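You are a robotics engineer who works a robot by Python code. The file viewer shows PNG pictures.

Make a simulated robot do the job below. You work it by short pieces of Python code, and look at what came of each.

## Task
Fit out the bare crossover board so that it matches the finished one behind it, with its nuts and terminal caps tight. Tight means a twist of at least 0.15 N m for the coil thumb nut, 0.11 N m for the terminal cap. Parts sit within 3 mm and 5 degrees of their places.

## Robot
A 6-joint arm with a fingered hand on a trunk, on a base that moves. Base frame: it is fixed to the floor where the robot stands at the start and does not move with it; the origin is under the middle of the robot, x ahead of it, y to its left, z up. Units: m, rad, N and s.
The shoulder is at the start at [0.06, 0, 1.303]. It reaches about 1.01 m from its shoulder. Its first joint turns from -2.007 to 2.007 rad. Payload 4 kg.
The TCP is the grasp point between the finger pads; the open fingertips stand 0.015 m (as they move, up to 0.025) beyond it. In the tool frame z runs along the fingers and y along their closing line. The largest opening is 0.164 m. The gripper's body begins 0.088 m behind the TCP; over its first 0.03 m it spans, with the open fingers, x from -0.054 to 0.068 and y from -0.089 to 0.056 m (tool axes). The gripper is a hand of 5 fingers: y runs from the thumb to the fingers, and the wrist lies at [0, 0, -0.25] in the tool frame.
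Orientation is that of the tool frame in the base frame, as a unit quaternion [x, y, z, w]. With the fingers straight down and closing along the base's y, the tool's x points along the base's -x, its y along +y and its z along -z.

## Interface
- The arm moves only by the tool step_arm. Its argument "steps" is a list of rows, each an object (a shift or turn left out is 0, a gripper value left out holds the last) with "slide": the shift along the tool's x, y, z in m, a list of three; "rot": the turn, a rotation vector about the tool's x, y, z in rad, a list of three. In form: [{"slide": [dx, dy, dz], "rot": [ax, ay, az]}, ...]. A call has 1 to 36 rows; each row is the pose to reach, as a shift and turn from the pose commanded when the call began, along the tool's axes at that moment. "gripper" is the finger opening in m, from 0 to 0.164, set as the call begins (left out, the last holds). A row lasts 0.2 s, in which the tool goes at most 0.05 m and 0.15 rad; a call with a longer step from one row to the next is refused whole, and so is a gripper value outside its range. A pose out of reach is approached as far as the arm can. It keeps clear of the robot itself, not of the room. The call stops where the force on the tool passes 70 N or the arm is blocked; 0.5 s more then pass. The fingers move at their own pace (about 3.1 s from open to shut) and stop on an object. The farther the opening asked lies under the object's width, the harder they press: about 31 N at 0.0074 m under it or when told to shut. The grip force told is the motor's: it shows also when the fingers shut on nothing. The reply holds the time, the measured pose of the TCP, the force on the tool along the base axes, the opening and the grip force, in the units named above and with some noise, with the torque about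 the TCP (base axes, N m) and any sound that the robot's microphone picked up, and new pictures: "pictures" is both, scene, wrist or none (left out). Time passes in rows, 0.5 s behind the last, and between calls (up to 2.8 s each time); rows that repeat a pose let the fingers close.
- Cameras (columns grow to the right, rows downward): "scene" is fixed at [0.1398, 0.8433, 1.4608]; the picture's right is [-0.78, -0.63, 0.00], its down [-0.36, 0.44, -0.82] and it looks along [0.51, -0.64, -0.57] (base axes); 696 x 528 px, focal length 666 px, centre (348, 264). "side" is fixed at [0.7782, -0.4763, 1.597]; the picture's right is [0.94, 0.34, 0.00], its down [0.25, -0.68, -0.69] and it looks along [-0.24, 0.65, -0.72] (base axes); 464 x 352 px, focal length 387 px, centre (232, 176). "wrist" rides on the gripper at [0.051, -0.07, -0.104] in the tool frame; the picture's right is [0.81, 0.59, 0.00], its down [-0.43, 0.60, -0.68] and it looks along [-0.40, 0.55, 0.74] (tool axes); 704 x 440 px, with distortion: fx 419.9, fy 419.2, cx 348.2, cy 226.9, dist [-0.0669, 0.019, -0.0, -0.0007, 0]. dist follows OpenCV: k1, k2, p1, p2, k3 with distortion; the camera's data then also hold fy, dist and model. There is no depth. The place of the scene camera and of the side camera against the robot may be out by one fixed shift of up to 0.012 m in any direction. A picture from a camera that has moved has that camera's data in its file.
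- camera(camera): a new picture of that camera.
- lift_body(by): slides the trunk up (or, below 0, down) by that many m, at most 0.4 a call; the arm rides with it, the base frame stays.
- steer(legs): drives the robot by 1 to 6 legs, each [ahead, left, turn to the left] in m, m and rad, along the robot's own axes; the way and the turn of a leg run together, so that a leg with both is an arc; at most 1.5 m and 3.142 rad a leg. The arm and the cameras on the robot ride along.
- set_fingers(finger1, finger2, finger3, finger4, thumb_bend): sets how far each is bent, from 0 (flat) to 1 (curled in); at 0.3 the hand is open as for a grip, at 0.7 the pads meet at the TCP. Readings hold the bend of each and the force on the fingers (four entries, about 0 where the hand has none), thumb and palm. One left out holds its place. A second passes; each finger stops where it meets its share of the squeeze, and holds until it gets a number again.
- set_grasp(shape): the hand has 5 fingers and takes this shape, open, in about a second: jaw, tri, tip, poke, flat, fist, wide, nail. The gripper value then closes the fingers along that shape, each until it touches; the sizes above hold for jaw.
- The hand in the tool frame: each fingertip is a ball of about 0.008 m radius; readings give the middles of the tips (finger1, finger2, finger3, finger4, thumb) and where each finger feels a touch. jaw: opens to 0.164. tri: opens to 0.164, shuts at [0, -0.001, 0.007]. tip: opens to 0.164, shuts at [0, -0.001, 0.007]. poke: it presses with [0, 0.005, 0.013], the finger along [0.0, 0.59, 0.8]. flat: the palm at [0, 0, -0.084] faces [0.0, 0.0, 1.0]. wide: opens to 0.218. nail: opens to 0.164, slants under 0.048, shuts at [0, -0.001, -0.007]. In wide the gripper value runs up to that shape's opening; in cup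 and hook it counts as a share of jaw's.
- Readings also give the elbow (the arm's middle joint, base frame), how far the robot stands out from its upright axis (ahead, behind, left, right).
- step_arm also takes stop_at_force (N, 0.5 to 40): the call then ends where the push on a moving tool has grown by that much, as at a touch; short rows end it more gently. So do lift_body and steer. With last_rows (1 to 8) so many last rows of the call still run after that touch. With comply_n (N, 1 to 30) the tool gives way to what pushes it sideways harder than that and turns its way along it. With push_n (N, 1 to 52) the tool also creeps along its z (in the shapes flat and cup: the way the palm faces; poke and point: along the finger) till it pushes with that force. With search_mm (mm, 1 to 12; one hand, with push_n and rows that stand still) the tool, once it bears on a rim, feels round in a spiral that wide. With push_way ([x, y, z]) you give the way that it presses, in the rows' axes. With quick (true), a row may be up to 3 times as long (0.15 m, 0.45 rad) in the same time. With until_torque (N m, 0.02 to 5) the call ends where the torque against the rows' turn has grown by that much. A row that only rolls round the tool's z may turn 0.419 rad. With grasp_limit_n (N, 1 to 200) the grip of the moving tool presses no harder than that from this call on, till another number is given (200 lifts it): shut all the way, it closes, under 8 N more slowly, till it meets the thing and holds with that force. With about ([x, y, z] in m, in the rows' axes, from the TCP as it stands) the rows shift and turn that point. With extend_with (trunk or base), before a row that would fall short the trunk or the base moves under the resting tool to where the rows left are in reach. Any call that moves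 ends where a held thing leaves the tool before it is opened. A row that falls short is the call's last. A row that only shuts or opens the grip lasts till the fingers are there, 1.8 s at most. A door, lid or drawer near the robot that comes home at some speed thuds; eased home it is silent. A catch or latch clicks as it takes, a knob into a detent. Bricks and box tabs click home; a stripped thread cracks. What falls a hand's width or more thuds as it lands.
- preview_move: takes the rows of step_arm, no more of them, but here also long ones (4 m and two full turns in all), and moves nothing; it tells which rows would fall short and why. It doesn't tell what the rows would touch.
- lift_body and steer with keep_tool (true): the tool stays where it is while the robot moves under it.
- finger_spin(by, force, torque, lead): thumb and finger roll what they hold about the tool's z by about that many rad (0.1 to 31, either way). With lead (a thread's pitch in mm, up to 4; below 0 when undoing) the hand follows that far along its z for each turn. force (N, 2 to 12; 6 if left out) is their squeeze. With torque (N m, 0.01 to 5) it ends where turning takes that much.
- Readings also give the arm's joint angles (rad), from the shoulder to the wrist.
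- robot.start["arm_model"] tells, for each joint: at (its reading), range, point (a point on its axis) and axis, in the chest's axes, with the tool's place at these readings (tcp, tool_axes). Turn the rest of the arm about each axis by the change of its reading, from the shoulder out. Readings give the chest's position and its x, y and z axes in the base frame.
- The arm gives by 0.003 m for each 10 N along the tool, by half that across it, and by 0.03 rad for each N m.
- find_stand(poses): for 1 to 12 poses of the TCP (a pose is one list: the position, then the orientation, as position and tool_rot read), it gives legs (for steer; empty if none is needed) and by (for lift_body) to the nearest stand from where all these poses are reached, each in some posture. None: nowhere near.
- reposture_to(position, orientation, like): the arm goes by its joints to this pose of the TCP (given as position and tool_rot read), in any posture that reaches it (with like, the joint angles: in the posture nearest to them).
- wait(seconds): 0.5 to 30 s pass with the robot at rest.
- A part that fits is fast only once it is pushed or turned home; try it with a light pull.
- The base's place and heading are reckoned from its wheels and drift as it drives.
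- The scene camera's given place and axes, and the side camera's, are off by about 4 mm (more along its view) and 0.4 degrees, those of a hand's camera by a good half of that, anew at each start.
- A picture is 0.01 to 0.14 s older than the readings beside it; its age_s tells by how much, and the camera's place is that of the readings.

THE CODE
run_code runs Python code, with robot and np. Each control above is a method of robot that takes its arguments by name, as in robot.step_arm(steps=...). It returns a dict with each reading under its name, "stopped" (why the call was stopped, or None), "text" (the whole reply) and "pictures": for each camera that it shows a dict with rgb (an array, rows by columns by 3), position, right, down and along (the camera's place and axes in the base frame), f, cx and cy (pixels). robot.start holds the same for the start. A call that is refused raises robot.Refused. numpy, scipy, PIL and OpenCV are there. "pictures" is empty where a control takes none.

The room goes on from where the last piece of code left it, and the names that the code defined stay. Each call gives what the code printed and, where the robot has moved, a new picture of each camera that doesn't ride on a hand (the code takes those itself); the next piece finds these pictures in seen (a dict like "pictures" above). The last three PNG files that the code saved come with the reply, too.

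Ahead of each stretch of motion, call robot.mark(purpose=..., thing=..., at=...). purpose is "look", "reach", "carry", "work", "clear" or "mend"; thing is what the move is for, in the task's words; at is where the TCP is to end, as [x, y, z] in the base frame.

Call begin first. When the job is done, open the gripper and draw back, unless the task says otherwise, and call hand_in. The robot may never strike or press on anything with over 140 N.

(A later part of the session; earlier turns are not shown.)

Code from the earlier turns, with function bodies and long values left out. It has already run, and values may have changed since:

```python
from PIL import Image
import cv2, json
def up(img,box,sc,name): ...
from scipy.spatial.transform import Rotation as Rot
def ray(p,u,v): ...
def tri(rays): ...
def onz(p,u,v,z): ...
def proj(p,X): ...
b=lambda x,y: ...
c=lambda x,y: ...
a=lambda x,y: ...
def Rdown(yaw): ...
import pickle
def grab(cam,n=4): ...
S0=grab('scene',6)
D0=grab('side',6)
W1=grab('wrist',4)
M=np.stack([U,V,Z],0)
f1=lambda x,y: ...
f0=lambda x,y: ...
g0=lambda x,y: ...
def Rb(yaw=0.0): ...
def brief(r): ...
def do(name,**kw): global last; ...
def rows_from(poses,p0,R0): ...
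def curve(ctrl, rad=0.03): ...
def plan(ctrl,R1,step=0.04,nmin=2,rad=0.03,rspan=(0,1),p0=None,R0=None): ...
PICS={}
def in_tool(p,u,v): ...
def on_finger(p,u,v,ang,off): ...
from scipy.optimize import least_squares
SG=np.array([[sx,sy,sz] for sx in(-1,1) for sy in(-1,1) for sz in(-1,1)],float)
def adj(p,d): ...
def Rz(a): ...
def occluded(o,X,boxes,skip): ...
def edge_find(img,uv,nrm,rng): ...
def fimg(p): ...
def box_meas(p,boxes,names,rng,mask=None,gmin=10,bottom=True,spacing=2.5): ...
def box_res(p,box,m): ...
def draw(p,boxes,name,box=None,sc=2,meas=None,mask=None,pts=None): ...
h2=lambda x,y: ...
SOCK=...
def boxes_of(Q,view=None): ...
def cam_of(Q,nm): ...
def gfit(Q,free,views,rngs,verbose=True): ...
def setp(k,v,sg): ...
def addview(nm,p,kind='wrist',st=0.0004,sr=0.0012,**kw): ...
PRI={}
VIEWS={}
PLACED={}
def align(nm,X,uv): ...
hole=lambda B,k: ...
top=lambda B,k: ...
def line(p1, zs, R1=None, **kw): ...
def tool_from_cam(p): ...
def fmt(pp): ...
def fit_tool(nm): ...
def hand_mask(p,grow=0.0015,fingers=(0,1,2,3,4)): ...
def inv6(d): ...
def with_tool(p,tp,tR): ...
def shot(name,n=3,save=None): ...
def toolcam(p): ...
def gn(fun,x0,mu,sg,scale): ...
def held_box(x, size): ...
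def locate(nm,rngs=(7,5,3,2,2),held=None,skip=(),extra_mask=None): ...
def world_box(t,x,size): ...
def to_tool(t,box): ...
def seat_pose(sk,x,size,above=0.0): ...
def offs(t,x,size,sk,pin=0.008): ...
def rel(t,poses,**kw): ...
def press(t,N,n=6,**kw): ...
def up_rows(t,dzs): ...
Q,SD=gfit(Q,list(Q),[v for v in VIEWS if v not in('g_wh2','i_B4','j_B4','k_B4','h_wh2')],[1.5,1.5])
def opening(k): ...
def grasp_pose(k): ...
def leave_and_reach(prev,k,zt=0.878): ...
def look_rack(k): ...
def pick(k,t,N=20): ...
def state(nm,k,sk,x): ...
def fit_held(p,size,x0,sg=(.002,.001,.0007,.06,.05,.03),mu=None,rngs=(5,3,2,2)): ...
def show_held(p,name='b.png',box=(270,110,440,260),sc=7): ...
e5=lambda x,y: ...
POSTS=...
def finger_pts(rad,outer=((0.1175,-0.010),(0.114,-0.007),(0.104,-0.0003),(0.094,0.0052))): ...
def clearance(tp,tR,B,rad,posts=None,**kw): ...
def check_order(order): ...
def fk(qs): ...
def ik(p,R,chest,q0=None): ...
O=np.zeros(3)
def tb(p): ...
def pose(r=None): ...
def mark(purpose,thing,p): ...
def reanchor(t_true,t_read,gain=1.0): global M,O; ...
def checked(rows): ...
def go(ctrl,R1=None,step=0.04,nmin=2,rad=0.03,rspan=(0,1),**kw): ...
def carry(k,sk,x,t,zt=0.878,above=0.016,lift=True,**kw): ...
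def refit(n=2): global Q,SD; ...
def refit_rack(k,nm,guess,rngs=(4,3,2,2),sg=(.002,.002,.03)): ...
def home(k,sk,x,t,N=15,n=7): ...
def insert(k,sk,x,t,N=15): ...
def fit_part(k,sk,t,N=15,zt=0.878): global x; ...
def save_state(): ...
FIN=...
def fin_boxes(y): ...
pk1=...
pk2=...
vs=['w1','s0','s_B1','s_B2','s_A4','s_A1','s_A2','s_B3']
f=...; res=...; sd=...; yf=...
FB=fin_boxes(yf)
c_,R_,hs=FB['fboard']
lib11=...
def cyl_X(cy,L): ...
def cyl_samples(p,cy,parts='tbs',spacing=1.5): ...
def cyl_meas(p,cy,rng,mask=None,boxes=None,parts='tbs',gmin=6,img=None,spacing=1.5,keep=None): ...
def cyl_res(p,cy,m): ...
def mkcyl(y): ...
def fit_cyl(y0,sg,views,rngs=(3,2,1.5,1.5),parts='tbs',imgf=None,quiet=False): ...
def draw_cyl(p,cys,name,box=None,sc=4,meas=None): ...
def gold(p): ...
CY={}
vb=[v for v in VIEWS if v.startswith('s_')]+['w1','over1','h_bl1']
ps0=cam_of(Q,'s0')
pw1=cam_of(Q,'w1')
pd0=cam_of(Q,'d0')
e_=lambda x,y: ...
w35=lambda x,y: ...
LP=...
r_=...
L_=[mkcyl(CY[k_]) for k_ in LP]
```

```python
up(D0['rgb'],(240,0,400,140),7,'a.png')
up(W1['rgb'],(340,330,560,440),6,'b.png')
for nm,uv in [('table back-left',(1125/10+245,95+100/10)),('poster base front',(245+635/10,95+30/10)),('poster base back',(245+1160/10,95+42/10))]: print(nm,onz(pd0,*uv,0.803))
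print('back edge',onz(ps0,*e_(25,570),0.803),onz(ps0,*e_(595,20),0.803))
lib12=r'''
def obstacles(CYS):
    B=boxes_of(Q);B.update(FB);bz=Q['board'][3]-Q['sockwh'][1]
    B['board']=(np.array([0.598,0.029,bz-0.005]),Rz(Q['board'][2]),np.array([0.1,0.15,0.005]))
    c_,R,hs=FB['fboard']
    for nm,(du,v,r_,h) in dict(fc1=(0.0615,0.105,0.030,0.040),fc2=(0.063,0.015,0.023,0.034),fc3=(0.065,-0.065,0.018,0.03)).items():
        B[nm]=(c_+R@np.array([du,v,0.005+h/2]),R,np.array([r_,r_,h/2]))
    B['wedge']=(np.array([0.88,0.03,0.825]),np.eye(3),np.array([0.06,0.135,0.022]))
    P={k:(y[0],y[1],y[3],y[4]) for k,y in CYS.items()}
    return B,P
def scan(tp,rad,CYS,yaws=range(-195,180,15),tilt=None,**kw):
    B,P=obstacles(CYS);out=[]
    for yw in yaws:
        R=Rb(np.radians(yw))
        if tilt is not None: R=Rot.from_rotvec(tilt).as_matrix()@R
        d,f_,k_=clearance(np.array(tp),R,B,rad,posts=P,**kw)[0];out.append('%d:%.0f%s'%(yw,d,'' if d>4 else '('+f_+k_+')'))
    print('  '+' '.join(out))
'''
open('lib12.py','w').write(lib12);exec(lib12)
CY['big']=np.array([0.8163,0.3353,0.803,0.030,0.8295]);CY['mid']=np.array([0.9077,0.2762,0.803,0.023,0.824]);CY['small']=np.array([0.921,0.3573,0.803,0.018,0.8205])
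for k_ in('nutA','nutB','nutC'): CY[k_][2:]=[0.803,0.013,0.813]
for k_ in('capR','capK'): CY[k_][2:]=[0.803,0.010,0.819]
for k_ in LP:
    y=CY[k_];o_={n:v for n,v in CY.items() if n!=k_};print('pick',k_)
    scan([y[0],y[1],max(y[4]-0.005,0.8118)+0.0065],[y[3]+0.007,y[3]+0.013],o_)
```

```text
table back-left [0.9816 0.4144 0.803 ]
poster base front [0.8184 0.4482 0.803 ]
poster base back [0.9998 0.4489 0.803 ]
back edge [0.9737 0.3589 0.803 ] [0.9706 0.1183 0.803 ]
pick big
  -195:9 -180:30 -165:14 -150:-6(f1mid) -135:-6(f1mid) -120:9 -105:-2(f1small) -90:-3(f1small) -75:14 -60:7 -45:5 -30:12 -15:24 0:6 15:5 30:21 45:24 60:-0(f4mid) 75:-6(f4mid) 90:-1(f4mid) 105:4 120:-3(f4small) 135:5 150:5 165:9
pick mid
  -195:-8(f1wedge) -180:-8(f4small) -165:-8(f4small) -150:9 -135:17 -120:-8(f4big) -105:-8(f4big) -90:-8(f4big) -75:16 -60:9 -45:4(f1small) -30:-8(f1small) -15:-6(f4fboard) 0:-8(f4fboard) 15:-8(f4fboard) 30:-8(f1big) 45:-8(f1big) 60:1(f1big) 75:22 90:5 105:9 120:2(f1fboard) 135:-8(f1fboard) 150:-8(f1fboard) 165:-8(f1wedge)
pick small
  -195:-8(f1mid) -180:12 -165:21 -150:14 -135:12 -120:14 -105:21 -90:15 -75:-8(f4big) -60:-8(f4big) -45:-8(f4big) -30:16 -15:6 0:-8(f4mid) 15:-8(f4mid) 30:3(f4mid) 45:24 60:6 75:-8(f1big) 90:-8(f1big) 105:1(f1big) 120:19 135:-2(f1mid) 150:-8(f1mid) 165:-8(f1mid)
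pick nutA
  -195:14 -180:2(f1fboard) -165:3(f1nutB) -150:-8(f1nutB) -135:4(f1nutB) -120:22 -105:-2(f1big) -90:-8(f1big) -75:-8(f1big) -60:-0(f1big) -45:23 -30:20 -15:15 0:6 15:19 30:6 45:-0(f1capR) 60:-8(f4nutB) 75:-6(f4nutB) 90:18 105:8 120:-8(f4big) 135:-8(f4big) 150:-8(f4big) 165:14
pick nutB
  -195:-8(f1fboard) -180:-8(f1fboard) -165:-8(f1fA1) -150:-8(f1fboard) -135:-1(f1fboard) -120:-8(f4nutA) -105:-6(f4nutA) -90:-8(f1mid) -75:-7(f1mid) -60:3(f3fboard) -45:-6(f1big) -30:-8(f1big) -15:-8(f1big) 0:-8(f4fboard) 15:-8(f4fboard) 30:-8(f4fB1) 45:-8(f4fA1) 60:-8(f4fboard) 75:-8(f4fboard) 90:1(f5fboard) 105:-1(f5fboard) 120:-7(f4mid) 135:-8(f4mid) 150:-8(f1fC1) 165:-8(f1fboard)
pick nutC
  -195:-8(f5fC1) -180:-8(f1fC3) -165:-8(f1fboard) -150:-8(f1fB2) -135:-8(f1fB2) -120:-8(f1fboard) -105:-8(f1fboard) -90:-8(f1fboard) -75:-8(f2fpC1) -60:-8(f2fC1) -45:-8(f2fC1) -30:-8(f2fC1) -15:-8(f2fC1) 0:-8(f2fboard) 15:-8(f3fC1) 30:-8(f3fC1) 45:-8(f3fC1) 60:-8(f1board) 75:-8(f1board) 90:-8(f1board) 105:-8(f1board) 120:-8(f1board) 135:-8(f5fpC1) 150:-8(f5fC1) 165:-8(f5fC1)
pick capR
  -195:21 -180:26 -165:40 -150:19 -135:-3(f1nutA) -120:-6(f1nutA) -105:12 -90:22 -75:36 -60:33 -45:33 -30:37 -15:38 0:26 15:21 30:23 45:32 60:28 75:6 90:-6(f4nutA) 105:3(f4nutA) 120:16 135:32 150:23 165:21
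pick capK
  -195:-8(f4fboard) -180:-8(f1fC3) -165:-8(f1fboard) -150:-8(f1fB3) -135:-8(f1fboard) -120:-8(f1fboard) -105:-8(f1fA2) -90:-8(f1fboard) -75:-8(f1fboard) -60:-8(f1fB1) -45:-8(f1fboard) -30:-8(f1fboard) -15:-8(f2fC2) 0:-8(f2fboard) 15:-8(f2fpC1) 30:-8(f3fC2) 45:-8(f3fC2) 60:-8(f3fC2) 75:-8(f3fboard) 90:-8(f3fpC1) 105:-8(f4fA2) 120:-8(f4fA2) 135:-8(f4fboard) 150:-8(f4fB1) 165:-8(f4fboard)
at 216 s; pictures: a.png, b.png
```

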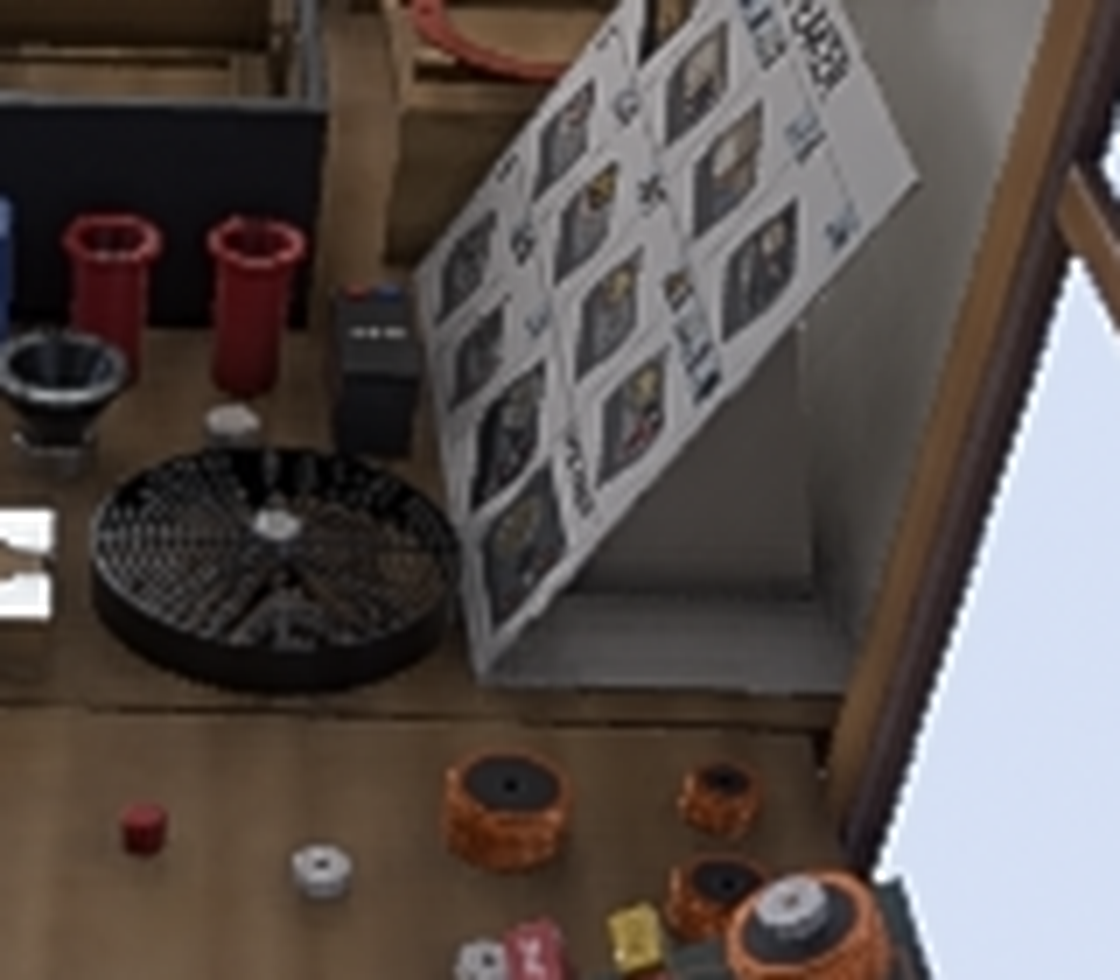

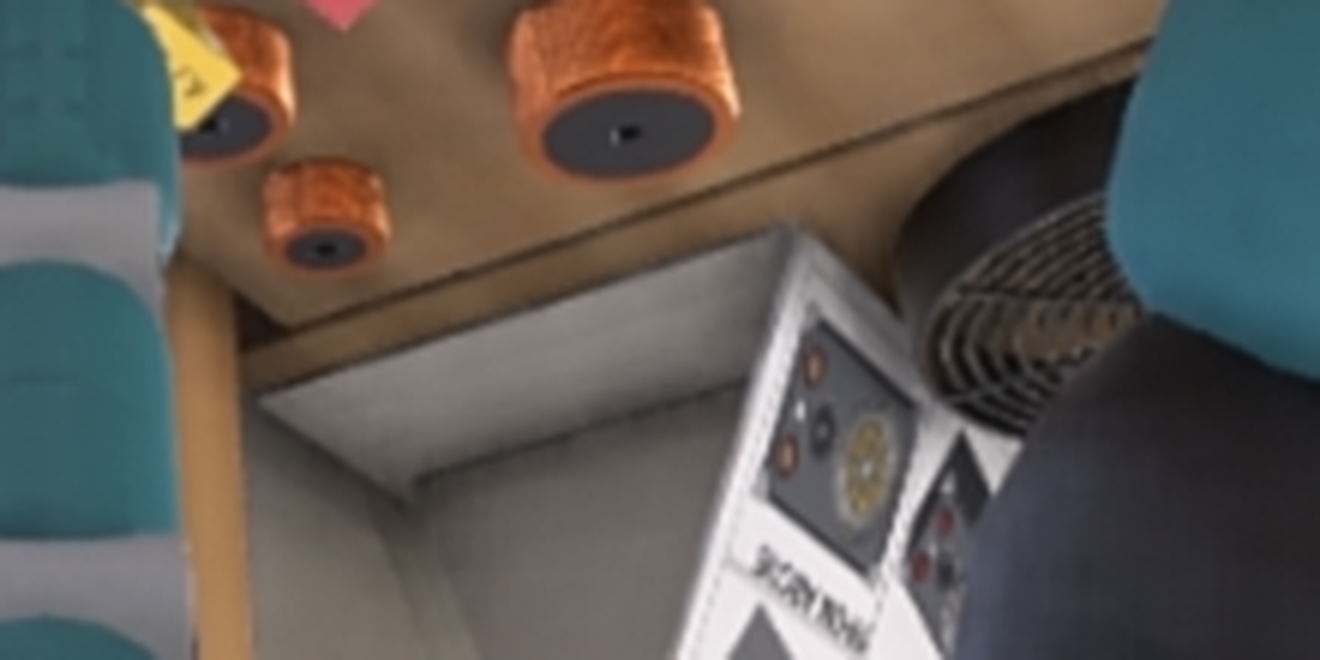

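```python
up(S0['rgb'],(0,300,140,528),5,'a.png');up(S0['rgb'],(200,0,360,220),5,'b.png')
def az(p,uv1,uv2):
    o,d=ray(p,*uv1);o,d2=ray(p,*uv2);n=np.cross(d,d2);n[2]=0;n/=np.linalg.norm(n);return o,n
def at_u(p,uv,u):
    o,d=ray(p,*uv);return (o+d*(u-o[0])/d[0])
d7=lambda x,y:(240+x/7-.5,y/7-.5);w6=lambda x,y:(340+x/6-.5,330+y/6-.5)
for u_ in(0.98,1.0,1.02):
    print(u_,'w1',[np.round(at_u(pw1,w6(*q),u_)[1:],3) for q in[(175,400),(242,400)]],'d0',[np.round(at_u(pd0,d7(*q),u_)[1:],3) for q in[(945,380),(975,400),(1005,470)]])
po=cam_of(Q,'over1')
for u_ in(0.98,1.0,1.02):
    print(u_,'over1',[np.round(at_u(po,h2(*q),u_)[1:],3) for q in[(846,800),(872,800),(908,800)]],'scene',[np.round(at_u(ps0,q,u_)[1:],3) for q in[(259,100),(275,100)]])
print('poster top',tri([ray(pd0,*d7(918,180)),ray(pd0,*d7(918,180))]) if False else '', [np.round((lambda o,d:o+d*(0.448-o[1])/d[1])(*ray(pd0,*d7(*q))),3) for q in[(918,180),(482,682)]])
```

```text
0.98 w1 [array([0.367, 0.843]), array([0.404, 0.829])] d0 [array([0.39 , 1.007]), array([0.349, 1.02 ]), array([0.294, 1.02 ])]
1.0 w1 [array([0.398, 0.826]), array([0.437, 0.811])] d0 [array([0.447, 0.976]), array([0.403, 0.99 ]), array([0.346, 0.99 ])]
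1.02 w1 [array([0.429, 0.808]), array([0.47 , 0.793])] d0 [array([0.503, 0.945]), array([0.458, 0.96 ]), array([0.397, 0.96 ])]
0.98 over1 [array([-0.366,  0.814]), array([-0.349,  0.819]), array([-0.326,  0.825])] scene [array([-0.297,  0.999]), array([-0.361,  0.976])]
1.0 over1 [array([-0.376,  0.804]), array([-0.358,  0.809]), array([-0.334,  0.816])] scene [array([-0.333,  0.983]), array([-0.399,  0.96 ])]
1.02 over1 [array([-0.385,  0.794]), array([-0.366,  0.799]), array([-0.342,  0.806])] scene [array([-0.369,  0.968]), array([-0.436,  0.943])]
poster top  [array([0.965, 0.448, 1.067]), array([0.817, 0.448, 0.808])]
at 216 s; pictures: a.png, b.png
```

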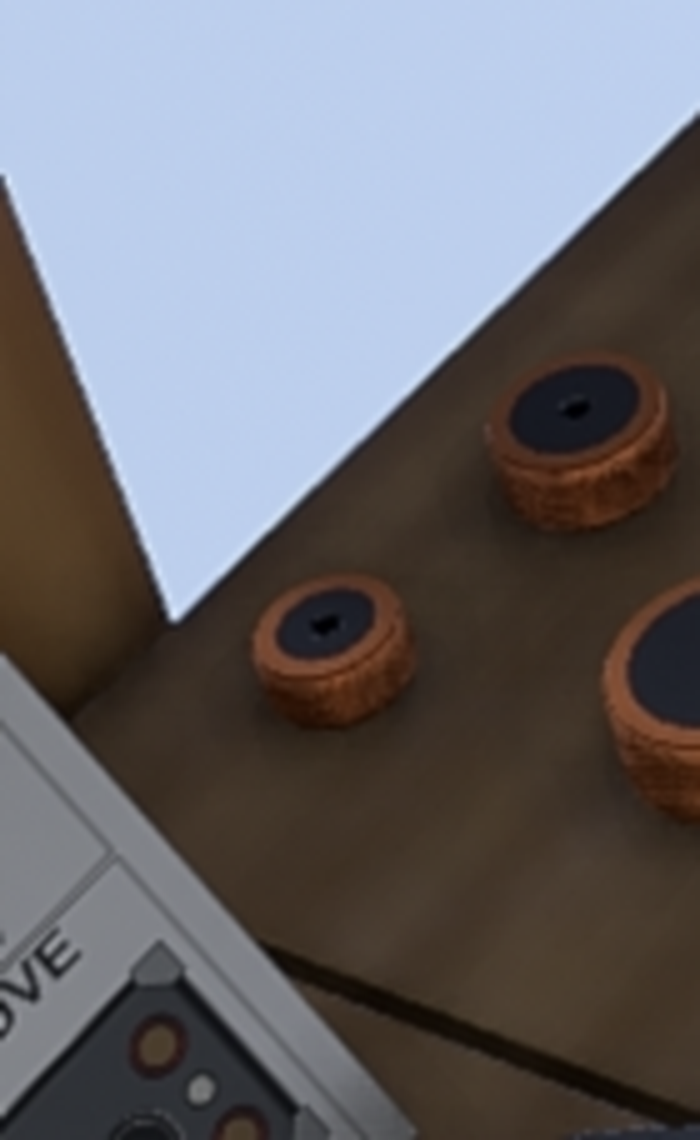

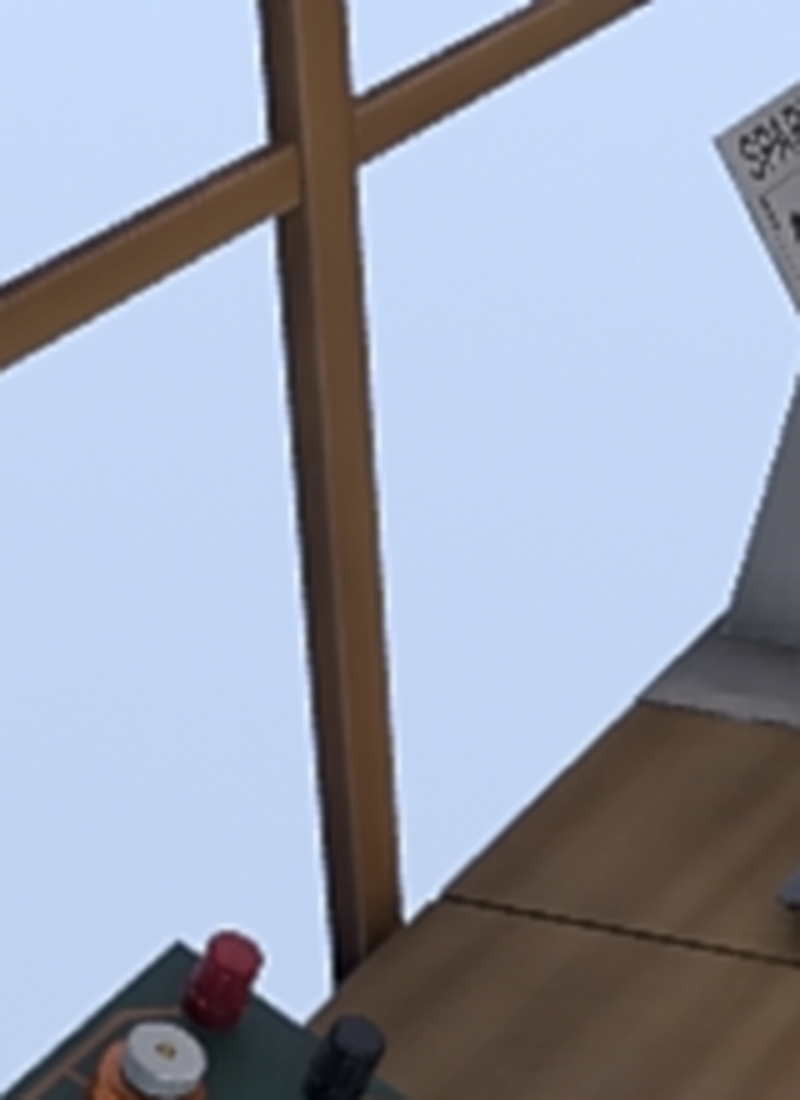

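```python
FB['poster']=(np.array([0.91,0.60,0.93]),np.eye(3),np.array([0.092,0.152,0.135]))
FB['post']=(np.array([1.0,0.39,1.1]),np.eye(3),np.array([0.016,0.03,0.4]))
FB['pane']=(np.array([1.02,0.2,1.1]),np.eye(3),np.array([0.02,0.6,0.4]))
FB['fan']=(np.array([0.73,0.53,0.82]),np.eye(3),np.array([0.09,0.085,0.018]))
def without(*ks): return {n:v for n,v in CY.items() if n not in ks}
print('pick small, all there');y=CY['small'];scan([y[0],y[1],0.8205],[0.025,0.030],without('small'),yaws=range(-180,180,10))
print('pick small, others gone');scan([y[0],y[1],0.8205],[0.025,0.030],without('small','big','mid'),yaws=range(-180,180,10))
print('pick mid, others gone');y=CY['mid'];scan([y[0],y[1],0.823],[0.030,0.036],without('small','big','mid'),yaws=range(-180,180,10))
print('pick mid, big gone');y=CY['mid'];scan([y[0],y[1],0.823],[0.030,0.036],without('big','mid'),yaws=range(-180,180,10))
print('pick big');y=CY['big'];scan([y[0],y[1],0.828],[0.037,0.043],without('big'),yaws=range(-180,180,10))
print('pick nutB, coils gone');y=CY['nutB'];scan([y[0],y[1],0.818],[0.020,0.025],without('small','big','mid','nutB'),yaws=range(-180,180,10))
bz=0.8136
ON={'big':np.r_[CY['stud1'][:2],bz,0.030,bz+0.027],'mid':np.r_[CY['stud2'][:2],bz,0.023,bz+0.021],'small':np.r_[CY['stud3'][:2],bz,0.018,bz+0.0175]}
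fixed={n:CY[n] for n in('stud1','stud2','stud3','red','blk','redb','blkb')}
for k_,tz in(('big',0.8386),('mid',0.8336),('small',0.831)):
    y=ON[k_];print('place',k_,'others on');scan([y[0],y[1],tz],[y[3]+0.007,y[3]+0.013],{**fixed,**{n:v for n,v in ON.items() if n!=k_}},yaws=range(-180,180,10))
    print('nut on',k_);scan([y[0],y[1],y[4]+0.015],[0.020,0.024],{**fixed,**{n:v for n,v in ON.items() if n!=k_}},yaws=range(-180,180,10))
for k_ in('red','blk'):
    y=CY[k_];o_='blk' if k_=='red' else 'red';print('cap',k_,'all on');scan([y[0],y[1],0.8405],[0.017,0.021],{**{n:v for n,v in fixed.items() if not n.startswith(k_)},**ON,'cap':np.r_[CY[o_][:2],0.82,0.01,0.839]},yaws=range(-180,180,10))
```

```text
pick small, all there
  -180:-8(f4poster) -170:-8(f4poster) -160:-8(f4poster) -150:-8(f1pane) -140:-8(f1pane) -130:-8(f1pane) -120:-8(f1pane) -110:-8(f1pane) -100:-8(f1pane) -90:-8(f1pane) -80:-8(f1pane) -70:-8(f1pane) -60:-8(f4big) -50:-8(f1poster) -40:-8(f1poster) -30:-8(f1poster) -20:-8(f1poster) -10:-8(f1poster) 0:-8(f1poster) 10:-8(f1poster) 20:-8(f1poster) 30:3(f3post) 40:-1(f3post) 50:0(f3post) 60:-8(f4pane) 70:-8(f1big) 80:-8(f1big) 90:-8(f1big) 100:-8(f1big) 110:-8(f4pane) 120:-8(f4pane) 130:-8(f4pane) 140:-8(f1mid) 150:-8(f1mid) 160:-8(f1mid) 170:-8(f4poster)
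pick small, others gone
  -180:-8(f4poster) -170:-8(f4poster) -160:-8(f4poster) -150:-8(f1pane) -140:-8(f1pane) -130:-8(f1pane) -120:-8(f1pane) -110:-8(f1pane) -100:-8(f1pane) -90:-8(f1pane) -80:-8(f1pane) -70:-8(f1pane) -60:-8(f1pane) -50:-8(f1poster) -40:-8(f1poster) -30:-8(f1poster) -20:-8(f1poster) -10:-8(f1poster) 0:-8(f1poster) 10:-8(f1poster) 20:-8(f1poster) 30:3(f3post) 40:-1(f3post) 50:0(f3post) 60:-8(f4pane) 70:-8(f4pane) 80:-8(f4pane) 90:-8(f4pane) 100:-8(f4pane) 110:-8(f4pane) 120:-8(f4pane) 130:-8(f4pane) 140:-8(f4pane) 150:-8(f4pane) 160:-8(f4poster) 170:-8(f4poster)
pick mid, others gone
  -180:-4(f1wedge) -170:14 -160:12 -150:-3(f1pane) -140:-8(f1pane) -130:-8(f1pane) -120:-8(f1pane) -110:-8(f1pane) -100:-8(f1pane) -90:-8(f1pane) -80:-8(f1pane) -70:-8(f1pane) -60:-8(f1post) -50:2(f4nutB) -40:6 -30:10 -20:-1(f4fboard) -10:-8(f4fboard) 0:-8(f4fboard) 10:-8(f4fboard) 20:-8(f4wedge) 30:-8(f4wedge) 40:4(f4wedge) 50:18 60:6 70:-8(f4pane) 80:-8(f4pane) 90:-8(f4pane) 100:-8(f4pane) 110:-8(f4pane) 120:-8(f4pane) 130:-8(f4pane) 140:-8(f1fboard) 150:-8(f1fboard) 160:-8(f1wedge) 170:-8(f1wedge)
pick mid, big gone
  -180:-8(f4small) -170:-8(f4small) -160:-5(f4small) -150:-3(f1pane) -140:-8(f1pane) -130:-8(f1pane) -120:-8(f1pane) -110:-8(f1pane) -100:-8(f1pane) -90:-8(f1pane) -80:-8(f1pane) -70:-8(f1pane) -60:-8(f1post) -50:2(f4nutB) -40:-3(f1small) -30:-8(f1small) -20:-8(f1small) -10:-8(f4fboard) 0:-8(f4fboard) 10:-8(f4fboard) 20:-8(f4wedge) 30:-8(f4wedge) 40:4(f4wedge) 50:15 60:6 70:-8(f4pane) 80:-8(f4pane) 90:-8(f4pane) 100:-8(f4pane) 110:-8(f4pane) 120:-8(f4pane) 130:-8(f4pane) 140:-8(f1fboard) 150:-8(f1fboard) 160:-8(f1wedge) 170:-8(f1wedge)
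pick big
  -180:-7(f4poster) -170:-8(f4poster) -160:-8(f4fan) -150:-8(f1mid) -140:-8(f1mid) -130:-7(f1mid) -120:8 -110:2(f1small) -100:-6(f1small) -90:-6(f1small) -80:5 -70:19 -60:5 -50:2(f4nutA) -40:-4(f1poster) -30:-8(f1poster) -20:-8(f1poster) -10:-8(f1fan) 0:-8(f1fan) 10:-2(f1fan) 20:6 30:20 40:32 50:15 60:-1(f4mid) 70:-8(f4mid) 80:-8(f4mid) 90:-1(f4mid) 100:2(f1nutA) 110:-4(f4small) 120:-6(f4small) 130:-3(f4small) 140:7 150:2(f1nutB) 160:3(f1nutB) 170:1(f4poster)
pick nutB, coils gone
  -180:-8(f1fboard) -170:-8(f1fA1) -160:-8(f1fA1) -150:-8(f1fboard) -140:-8(f1fboard) -130:2(f2fboard) -120:-8(f4nutA) -110:-8(f4nutA) -100:0(f2fboard) -90:2(f2fboard) -80:7 -70:6 -60:3(f3fboard) -50:1(f3fboard) -40:-0(f3fboard) -30:-0(f3fboard) -20:-8(f4nutC) -10:-8(f4nutC) 0:-8(f4fboard) 10:-8(f4fC1) 20:-8(f4fboard) 30:-8(f1nutA) 40:-8(f4fboard) 50:-8(f4fA1) 60:-8(f4fboard) 70:-8(f4fboard) 80:-2(f4fboard) 90:2(f5fboard) 100:0(f5fboard) 110:0(f5fboard) 120:-6(f1nutC) 130:-8(f1nutC) 140:-8(f1fboard) 150:-8(f1fC1) 160:-8(f1fboard) 170:-8(f1fB1)
place big others on
  -180:-4(f1mid) -170:-3(f3ye1) -160:-6(f3ye1) -150:-8(f3ye1) -140:-8(f3ye1) -130:-0(f3ye1) -120:-7(f3rd1) -110:-8(f1fpC1) -100:-8(f1fpC1) -90:-8(f4rd2) -80:-8(f4rd2) -70:-8(f4rd2) -60:-3(f4bl2) -50:-8(f4bl2) -40:-7(f4bl2) -30:-8(f4rd1) -20:-5(f5ye1) -10:-7(f5ye1) 0:-8(f5ye1) 10:-8(f4mid) 20:-8(f4mid) 30:-8(f4mid) 40:0(f5rd1) 50:-4(f1rd2) 60:-8(f1rd2) 70:-8(f1rd2) 80:-3(f1rd2) 90:-8(f1bl2) 100:-8(f1bl2) 110:-8(f4fpC1) 120:-8(f4fpC1) 130:-7(f2ye1) 140:-8(f2ye1) 150:-8(f1mid) 160:-8(f1mid) 170:-8(f1mid)
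nut on big
  -180:8 -170:9 -160:9 -150:9 -140:9 -130:9 -120:6 -110:4 -100:5 -90:-8(f4rd2) -80:-8(f4rd2) -70:-8(f4rd2) -60:0(f4bl2) -50:-1(f4bl2) -40:1(f4rd1) -30:-8(f4rd1) -20:3(f4rd1) -10:9 0:9 10:4 20:-7(f4stud2) 30:7 40:9 50:-4(f1rd2) 60:-8(f1rd2) 70:-8(f1rd2) 80:-2(f1rd2) 90:-2(f1bl2) 100:1(f1bl2) 110:-5(f1rd1) 120:-1(f1rd1) 130:8 140:9 150:8 160:-5(f1stud2) 170:1(f1stud2)
place mid others on
  -180:-8(f4big) -170:-8(f4big) -160:-8(f4big) -150:-8(f4big) -140:-5(f4big) -130:-8(f1fpC3) -120:-8(f1fpC3) -110:-8(f1fpC3) -100:-8(f4bl2) -90:-8(f4bl2) -80:-4(f4ye2) -70:-8(f4ye2) -60:-8(f4ye2) -50:-4(f4wh2) -40:-4(f4wh2) -30:-8(f1big) -20:-8(f1big) -10:-8(f1big) 0:-8(f1big) 10:-8(f1ye1) 20:-8(f1ye1) 30:-8(f1rd1) 40:-8(f1bl2) 50:-8(f1bl2) 60:-0(f1bl2) 70:-8(f1ye2) 80:-8(f1ye2) 90:-8(f4fpC3) 100:-8(f4fpC3) 110:-4(f1bl1) 120:-8(f1bl1) 130:-2(f1bl1) 140:4(f4fpC1) 150:-2(f1small) 160:-8(f1small) 170:-8(f1small)
nut on mid
  -180:-4(f4big) -170:-4(f4big) -160:-8(f4stud1) -150:-4(f4big) -140:-3(f4big) -130:-8(f4ye1) -120:-6(f4rd1) -110:-7(f4rd1) -100:-3(f4bl2) -90:-5(f4bl2) -80:-4(f4ye2) -70:-8(f4ye2) -60:-8(f4ye2) -50:4 -40:0(f1big) -30:-6(f4bl1) -20:-8(f4bl1) -10:-4(f1big) 0:-4(f1big) 10:-4(f1ye1) 20:-5(f1ye1) 30:-8(f1rd1) 40:-1(f1rd1) 50:-5(f1bl2) 60:2(f1bl2) 70:-8(f1ye2) 80:-8(f1ye2) 90:-2(f1ye2) 100:-2(f4fpC3) 110:-2(f1bl1) 120:-8(f1bl1) 130:-2(f1bl1) 140:9 150:7 160:4(f1stud3) 170:5
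place small others on
  -180:1(f4mid) -170:-8(f4mid) -160:-8(f4mid) -150:-8(f4mid) -140:-5(f1fpC6) -130:-3(f1fC5) -120:-8(f4A3) -110:-8(f1fpC4) -100:-8(f4ye2) -90:-8(f1fpC3) -80:-8(f4wh2) -70:-8(f4wh2) -60:-4(f4gr1) -50:-7(f4gr1) -40:-6(f4gr1) -30:-7(f1mid) -20:-8(f1mid) -10:-8(f1mid) 0:-3(f1mid) 10:-4(f1rd1) 20:-7(f1A3) 30:-7(f1A3) 40:-8(f1ye2) 50:-5(f1wh2) 60:-8(f1wh2) 70:-8(f1wh2) 80:-8(f4fpC6) 90:-8(f1gr1) 100:-7(f1gr1) 110:-8(f4fpC4) 120:-4(f4fpC3) 130:-8(f4fpC3) 140:-4(f4fpC3) 150:3(f2board) 160:3(f2board) 170:3(f2board)
nut on small
  -180:3(f4mid) -170:-2(f4mid) -160:-2(f4mid) -150:-2(f4mid) -140:-3(f1fpC6) -130:-0(f4rd1) -120:3(f1fpC4) -110:-8(f1fpC4) -100:-6(f4ye2) -90:-3(f1fpC3) -80:-1(f4wh2) -70:-2(f4wh2) -60:3(f4wh2) -50:2(f4gr1) -40:6 -30:-2(f1mid) -20:-2(f1mid) -10:-2(f1mid) 0:0(f1mid) 10:-4(f1rd1) 20:7 30:1(f1ye2) 40:-7(f1ye2) 50:2(f1wh2) 60:-0(f1wh2) 70:-2(f1wh2) 80:-4(f4fpC6) 90:2(f1gr1) 100:-4(f4fpC4) 110:-8(f4fpC4) 120:-1(f4fpC3) 130:-1(f4fpC3) 140:3(f4fpC3) 150:9 160:9 170:9
cap red all on
  -180:13 -170:10 -160:3(f4small) -150:2(f4small) -140:5 -130:-1(f4bl1) -120:-8(f4bl1) -110:-8(f1fpC6) -100:-7(f1fpC6) -90:-2(f1fC5) -80:-6(f1fpC4) -70:-8(f1fpC4) -60:7 -50:13 -40:13 -30:12 -20:5 -10:2(f1small) 0:4 10:6 20:-7(f1bl1) 30:-8(f1bl1) 40:7 50:4(f1gr1) 60:0(f1gr1) 70:-2(f1gr1) 80:1(f1gr1) 90:11 100:-3(f4fpC6) 110:-8(f4fpC6) 120:-4(f4fC5) 130:-1(f4fC5) 140:-8(f4fpC4) 150:-4(f4fpC4) 160:7 170:11
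cap blk all on
  -180:1(f4small) -170:6 -160:6 -150:-8(f4bl1) -140:-3(f4bl1) -130:-3(f4wh2) -120:-8(f4wh2) -110:-4(f4wh2) -100:-2(f4or1) -90:5 -80:-6(f4or2) -70:-8(f4or2) -60:-2(f1small) -50:-4(f1small) -40:-2(f1small) -30:5 -20:7 -10:-4(f1bl1) 0:-8(f1bl1) 10:2(f1wh2) 20:-8(f1wh2) 30:-8(f1wh2) 40:-3(f1or1) 50:7 60:1(f1or2) 70:-8(f1or2) 80:-1(f1or2) 90:13 100:13 110:13 120:13 130:13 140:13 150:4 160:-4(f4small) 170:-4(f4small)
at 216 s; pictures: none, as the robot has not moved
```

```python
lib13=r'''
RN={'big':'large coil','mid':'middle coil','small':'small coil','nutA':'coil thumb nut','nutB':'coil thumb nut','nutC':'coil thumb nut','capR':'red terminal cap','capK':'black terminal cap'}
def cyl_hull_mask(p,cy,grow=0.001):
    c_,R,r_,h=cy;th=np.linspace(0,2*np.pi,24);L=np.concatenate([np.stack([np.cos(th),np.sin(th),0*th+z],1) for z in(-grow/h,1+grow/h)])
    m=np.zeros(p['rgb'].shape[:2],np.uint8);dd=c_-p['position']
    if dd@p['along']/np.linalg.norm(dd)>0.6: cv2.fillConvexPoly(m,cv2.convexHull(proj(p,cyl_X((c_,R,r_+grow,h),L)).round().astype(np.int32)),1)
    return m
def locate2(nm,held=None,rngs=(6,4,3,2,2),skip=()):
    # hand pose from the picture: boxes of both boards and the posts
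    p=PICS[nm];addview(nm,p,st=0.0006,sr=0.0012,rs=2);vw=VIEWS.pop(nm);pc0=adj(p,Q['he']);mask=hand_mask(pc0)
    if held is not None: mask|=cyl_hull_mask(toolcam(p),held)
    m2=mask.copy()
    for n_,y in CY.items():
        if n_ in RN and n_ not in HELD: m2|=cyl_hull_mask(pc0,mkcyl(y),0.002)
    B=boxes_of(Q,vw);B.update({k:v for k,v in FB.items() if k[0]=='f' and k!='fan'});names=[k for k in B if k!='fboard' and k not in skip];d=np.zeros(6);ms={}
    for rng in rngs:
        ms=box_meas(adj(pc0,d),B,names,rng,m2)
        if sum(len(m[0]) for m in ms.values())<40: ms={};d=np.zeros(6);break
        X=np.concatenate([B[k][0]+(m[0]*B[k][2])@B[k][1].T for k,m in ms.items()]);q,n_,w_=[np.concatenate([m[i] for m in ms.values()]) for i in(1,2,3)]
        w_=w_*np.concatenate([np.full(len(m[0]),0.4 if k[0]=='f' else 1.) for k,m in ms.items()])
        d,sd,res=gn(lambda y:((proj(adj(pc0,y),X)-q)*n_).sum(1)*w_,d,np.zeros(6),PRI['d_'+nm][1]*(1.2 if rng<4 else 2),0.25*rng)
    pc=adj(pc0,d);t=tool_from_cam(adj(pc,inv6(Q['he'])));p['true']=t;p['pc']=pc;p['mask']=mask
    yaw=np.degrees(np.arctan2(t[1][1,1],t[1][0,1]))
    print('tool',t[0],'yaw %.1f'%yaw,'z axis',np.round(np.degrees(t[1][:2,2]),2),'vs read',np.round((t[0]-p['tool'][0])*1000,2),('n %d res %.2f'%(len(res),np.median(np.abs(res)))) if ms else 'no landmarks')
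    return t
def fit_round(nm,y0,sg=(.002,.002,1e-5,.0003,.0003),rngs=(7,5,3,2,2),parts='tbs',img=None,gmin=5,save='a.png',keep=None,mask=None):
    p=PICS[nm];pc=p['pc'];y=np.array(y0,float);mu=y.copy();B=boxes_of(Q);B.update(FB)
    for rng in rngs:
        m=cyl_meas(pc,mkcyl(y),rng,p['mask'] if mask is None else mask,B,parts,gmin,img,1.2,keep)
        y,sd,res=gn(lambda z:cyl_res(pc,mkcyl(z),m),y,mu,np.array(sg,float),0.35*rng)
    print('round',np.round(y,4),'moved',np.round((y-mu)*1000,1),len(res),round(np.median(np.abs(res)),2))
    if save:
        uv=proj(pc,[[y[0],y[1],(y[2]+y[4])/2]])[0];hw=max(60,y[3]*4200);draw_cyl(pc,[mkcyl(y)],save,box=(uv[0]-hw,uv[1]-hw,uv[0]+hw,uv[1]+hw),sc=480/hw,meas={'m':m})
    return y
def held_cyl(x,r_,h):   # x: centre in the tool frame, tilt about tool x and y
    R=Rot.from_rotvec([x[3],x[4],0]).as_matrix()@Rb().T;return (x[:3]-R[:,2]*h/2,R,r_,h)
def fit_held_cyl(p,r_,h,x0,sg=(.001,.001,.0005,.03,.03),rngs=(5,3,2,2),parts='tbs',gmin=4,save='b.png',img=None,fingers=(0,4)):
    pc=toolcam(p);mask=hand_mask(pc,grow=0.0015,fingers=fingers);x=np.array(x0,float);mu=x.copy();tips=np.array(p['read']['fingertips'])
    keep=lambda X,K:np.min(np.linalg.norm(X[:,None,:]-(tips+[0,0,-0.002])[None],axis=2),axis=1)>0.0097
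    for rng in rngs:
        m=cyl_meas(pc,held_cyl(x,r_,h),rng,mask,None,parts,gmin,img,1.0,keep)
        x,sd,res=gn(lambda y:cyl_res(pc,held_cyl(y,r_,h),m),x,mu,np.array(sg),0.35*rng)
    print('held',np.round(x[:3]*1000,2),np.round(np.degrees(x[3:]),2),'sd',np.round(sd[:3]*1000,2),np.round(np.degrees(sd[3:]),2),len(res),round(np.median(np.abs(res)),2))
    if save:
        uv=proj(pc,[x[:3]])[0];hw=max(60,r_*4200);draw_cyl(pc,[held_cyl(x,r_,h)],save,box=(uv[0]-hw,uv[1]-hw,uv[0]+hw,uv[1]+hw),sc=480/hw,meas={'m':m})
    return x
def Ry(deg): return Rb(np.radians(deg))
HELD=set()
'''
open('lib13.py','w').write(lib13);exec(lib13)
k='capR';y=CY[k];p0,R0=pose()
mark('clear','10 uF capacitor',p0+[0,0,0.02])
do('step_arm',steps=[{'slide':[0,0,0]}],gripper=0.029)
mark('reach',RN[k],[y[0],y[1],0.820])
r=go([[p0[0],p0[1],0.892],[y[0],y[1]-0.005,0.892],[y[0],y[1],0.843]],Ry(-25),step=0.035,rspan=(0.15,0.95),gripper=0.033)
p=shot('h_capR',save='c.png');t=locate2('h_capR');yy=fit_round('h_capR',y,sg=(.002,.002,1e-5,.0005,.001))
```

```text
t 217.8 p [0.5631 0.1487 0.8608] rot [-0.32  0.05  0.32] F [ 0.7  0.7 -0.4] M [-0.02  0.02 -0.01] w 0.0277 gf 0.0 ff [0.0, 0.1, 0.0, 0.0, 0.0, 0.0] stop None
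   > mean force: [-0.12, -0.04, -0.67]
   > joints allow a turn about the tool's z of: [2.967, -2.967]
t 220.3 p [0.6478 0.3187 0.8431] rot [  0.09   0.07 -24.56] F [-0.6 -0.8  0.3] M [0.   0.   0.02] w 0.0317 gf 0.1 ff [0.0, 0.1, 0.0, 0.1, 0.1, 0.0] stop None
   > joints allow a turn about the tool's z of: [2.269, -3.665]
tool [0.6479 0.3189 0.8439] yaw -24.5 z axis [-0.01  0.14] vs read [0. 0. 0.] no landmarks
round [0.6464 0.321  0.803  0.0095 0.8197] moved [-1.8  1.2 -0.  -0.5  0.7] 149 0.12
at 220 s; pictures: scene, side, c.png, a.png
```

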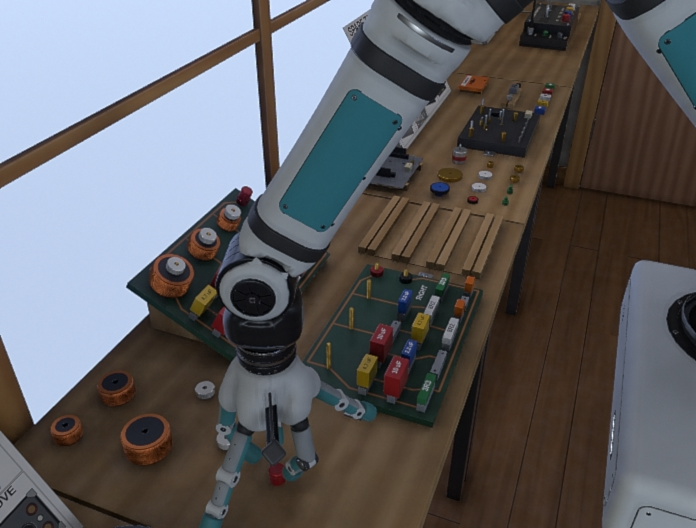

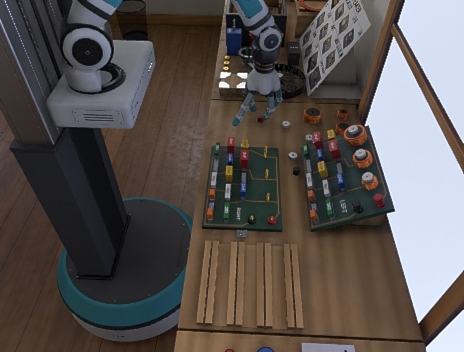

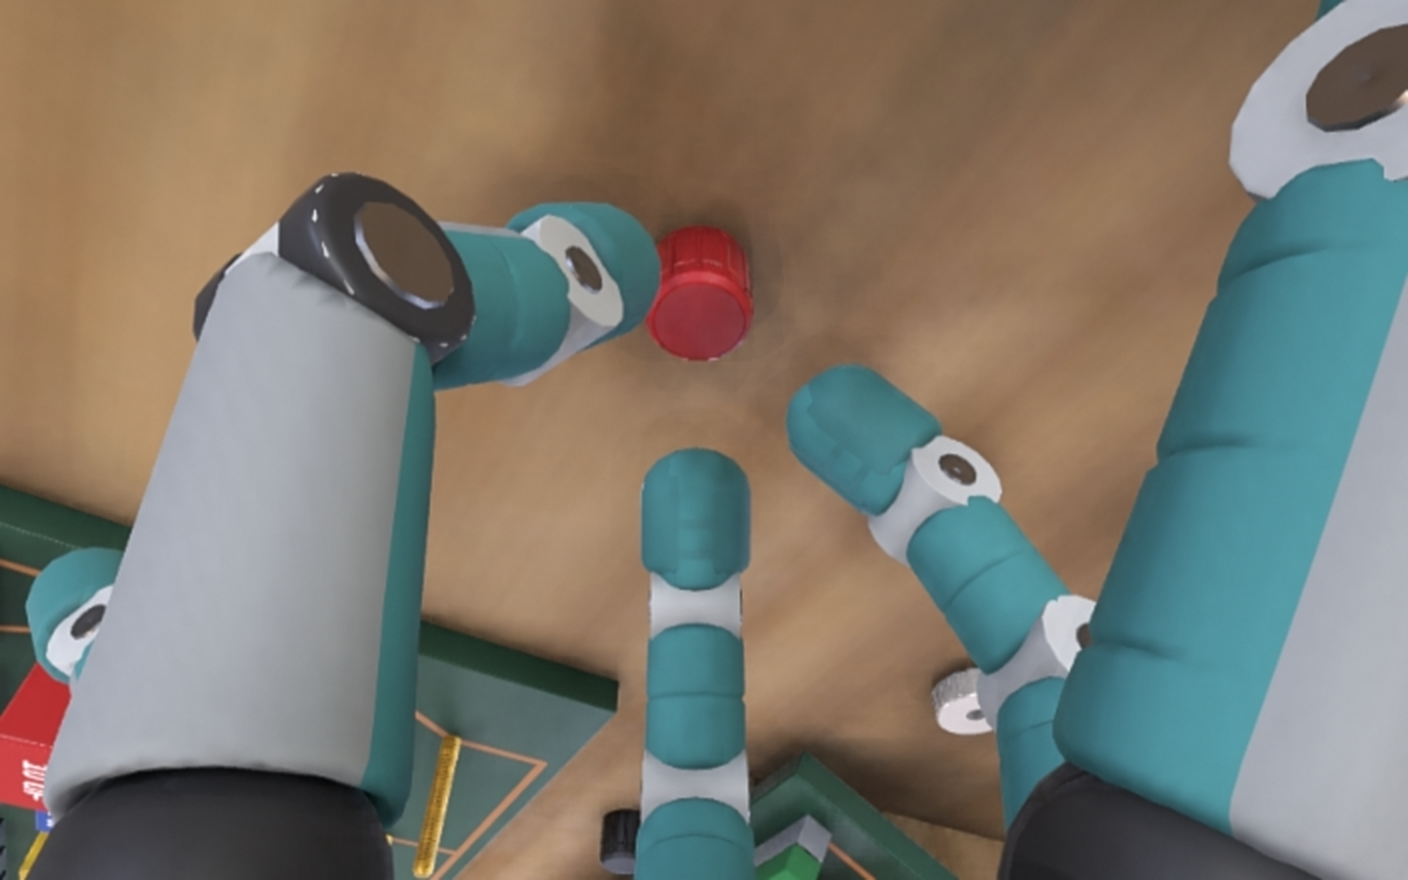

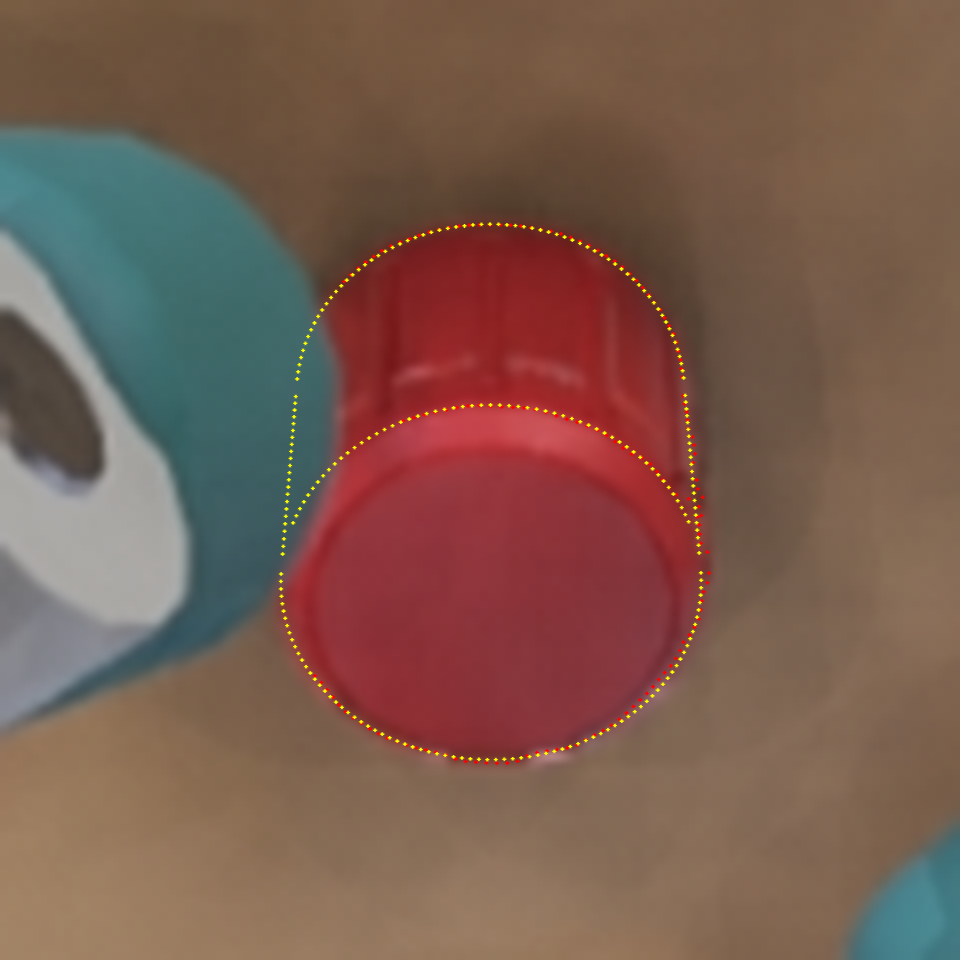

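```python
import inspect
ps=grab('scene',3);Image.fromarray(ps['rgb']).resize((1392,1056),Image.LANCZOS).save('a.png')
pd=grab('side',3);Image.fromarray(pd['rgb']).resize((1392,1056),Image.LANCZOS).save('b.png')
Image.fromarray(PICS['h_capR']['rgb']).resize((1408,880),Image.LANCZOS).save('c.png')
```

```text
at 220 s; pictures: a.png, b.png, c.png
```

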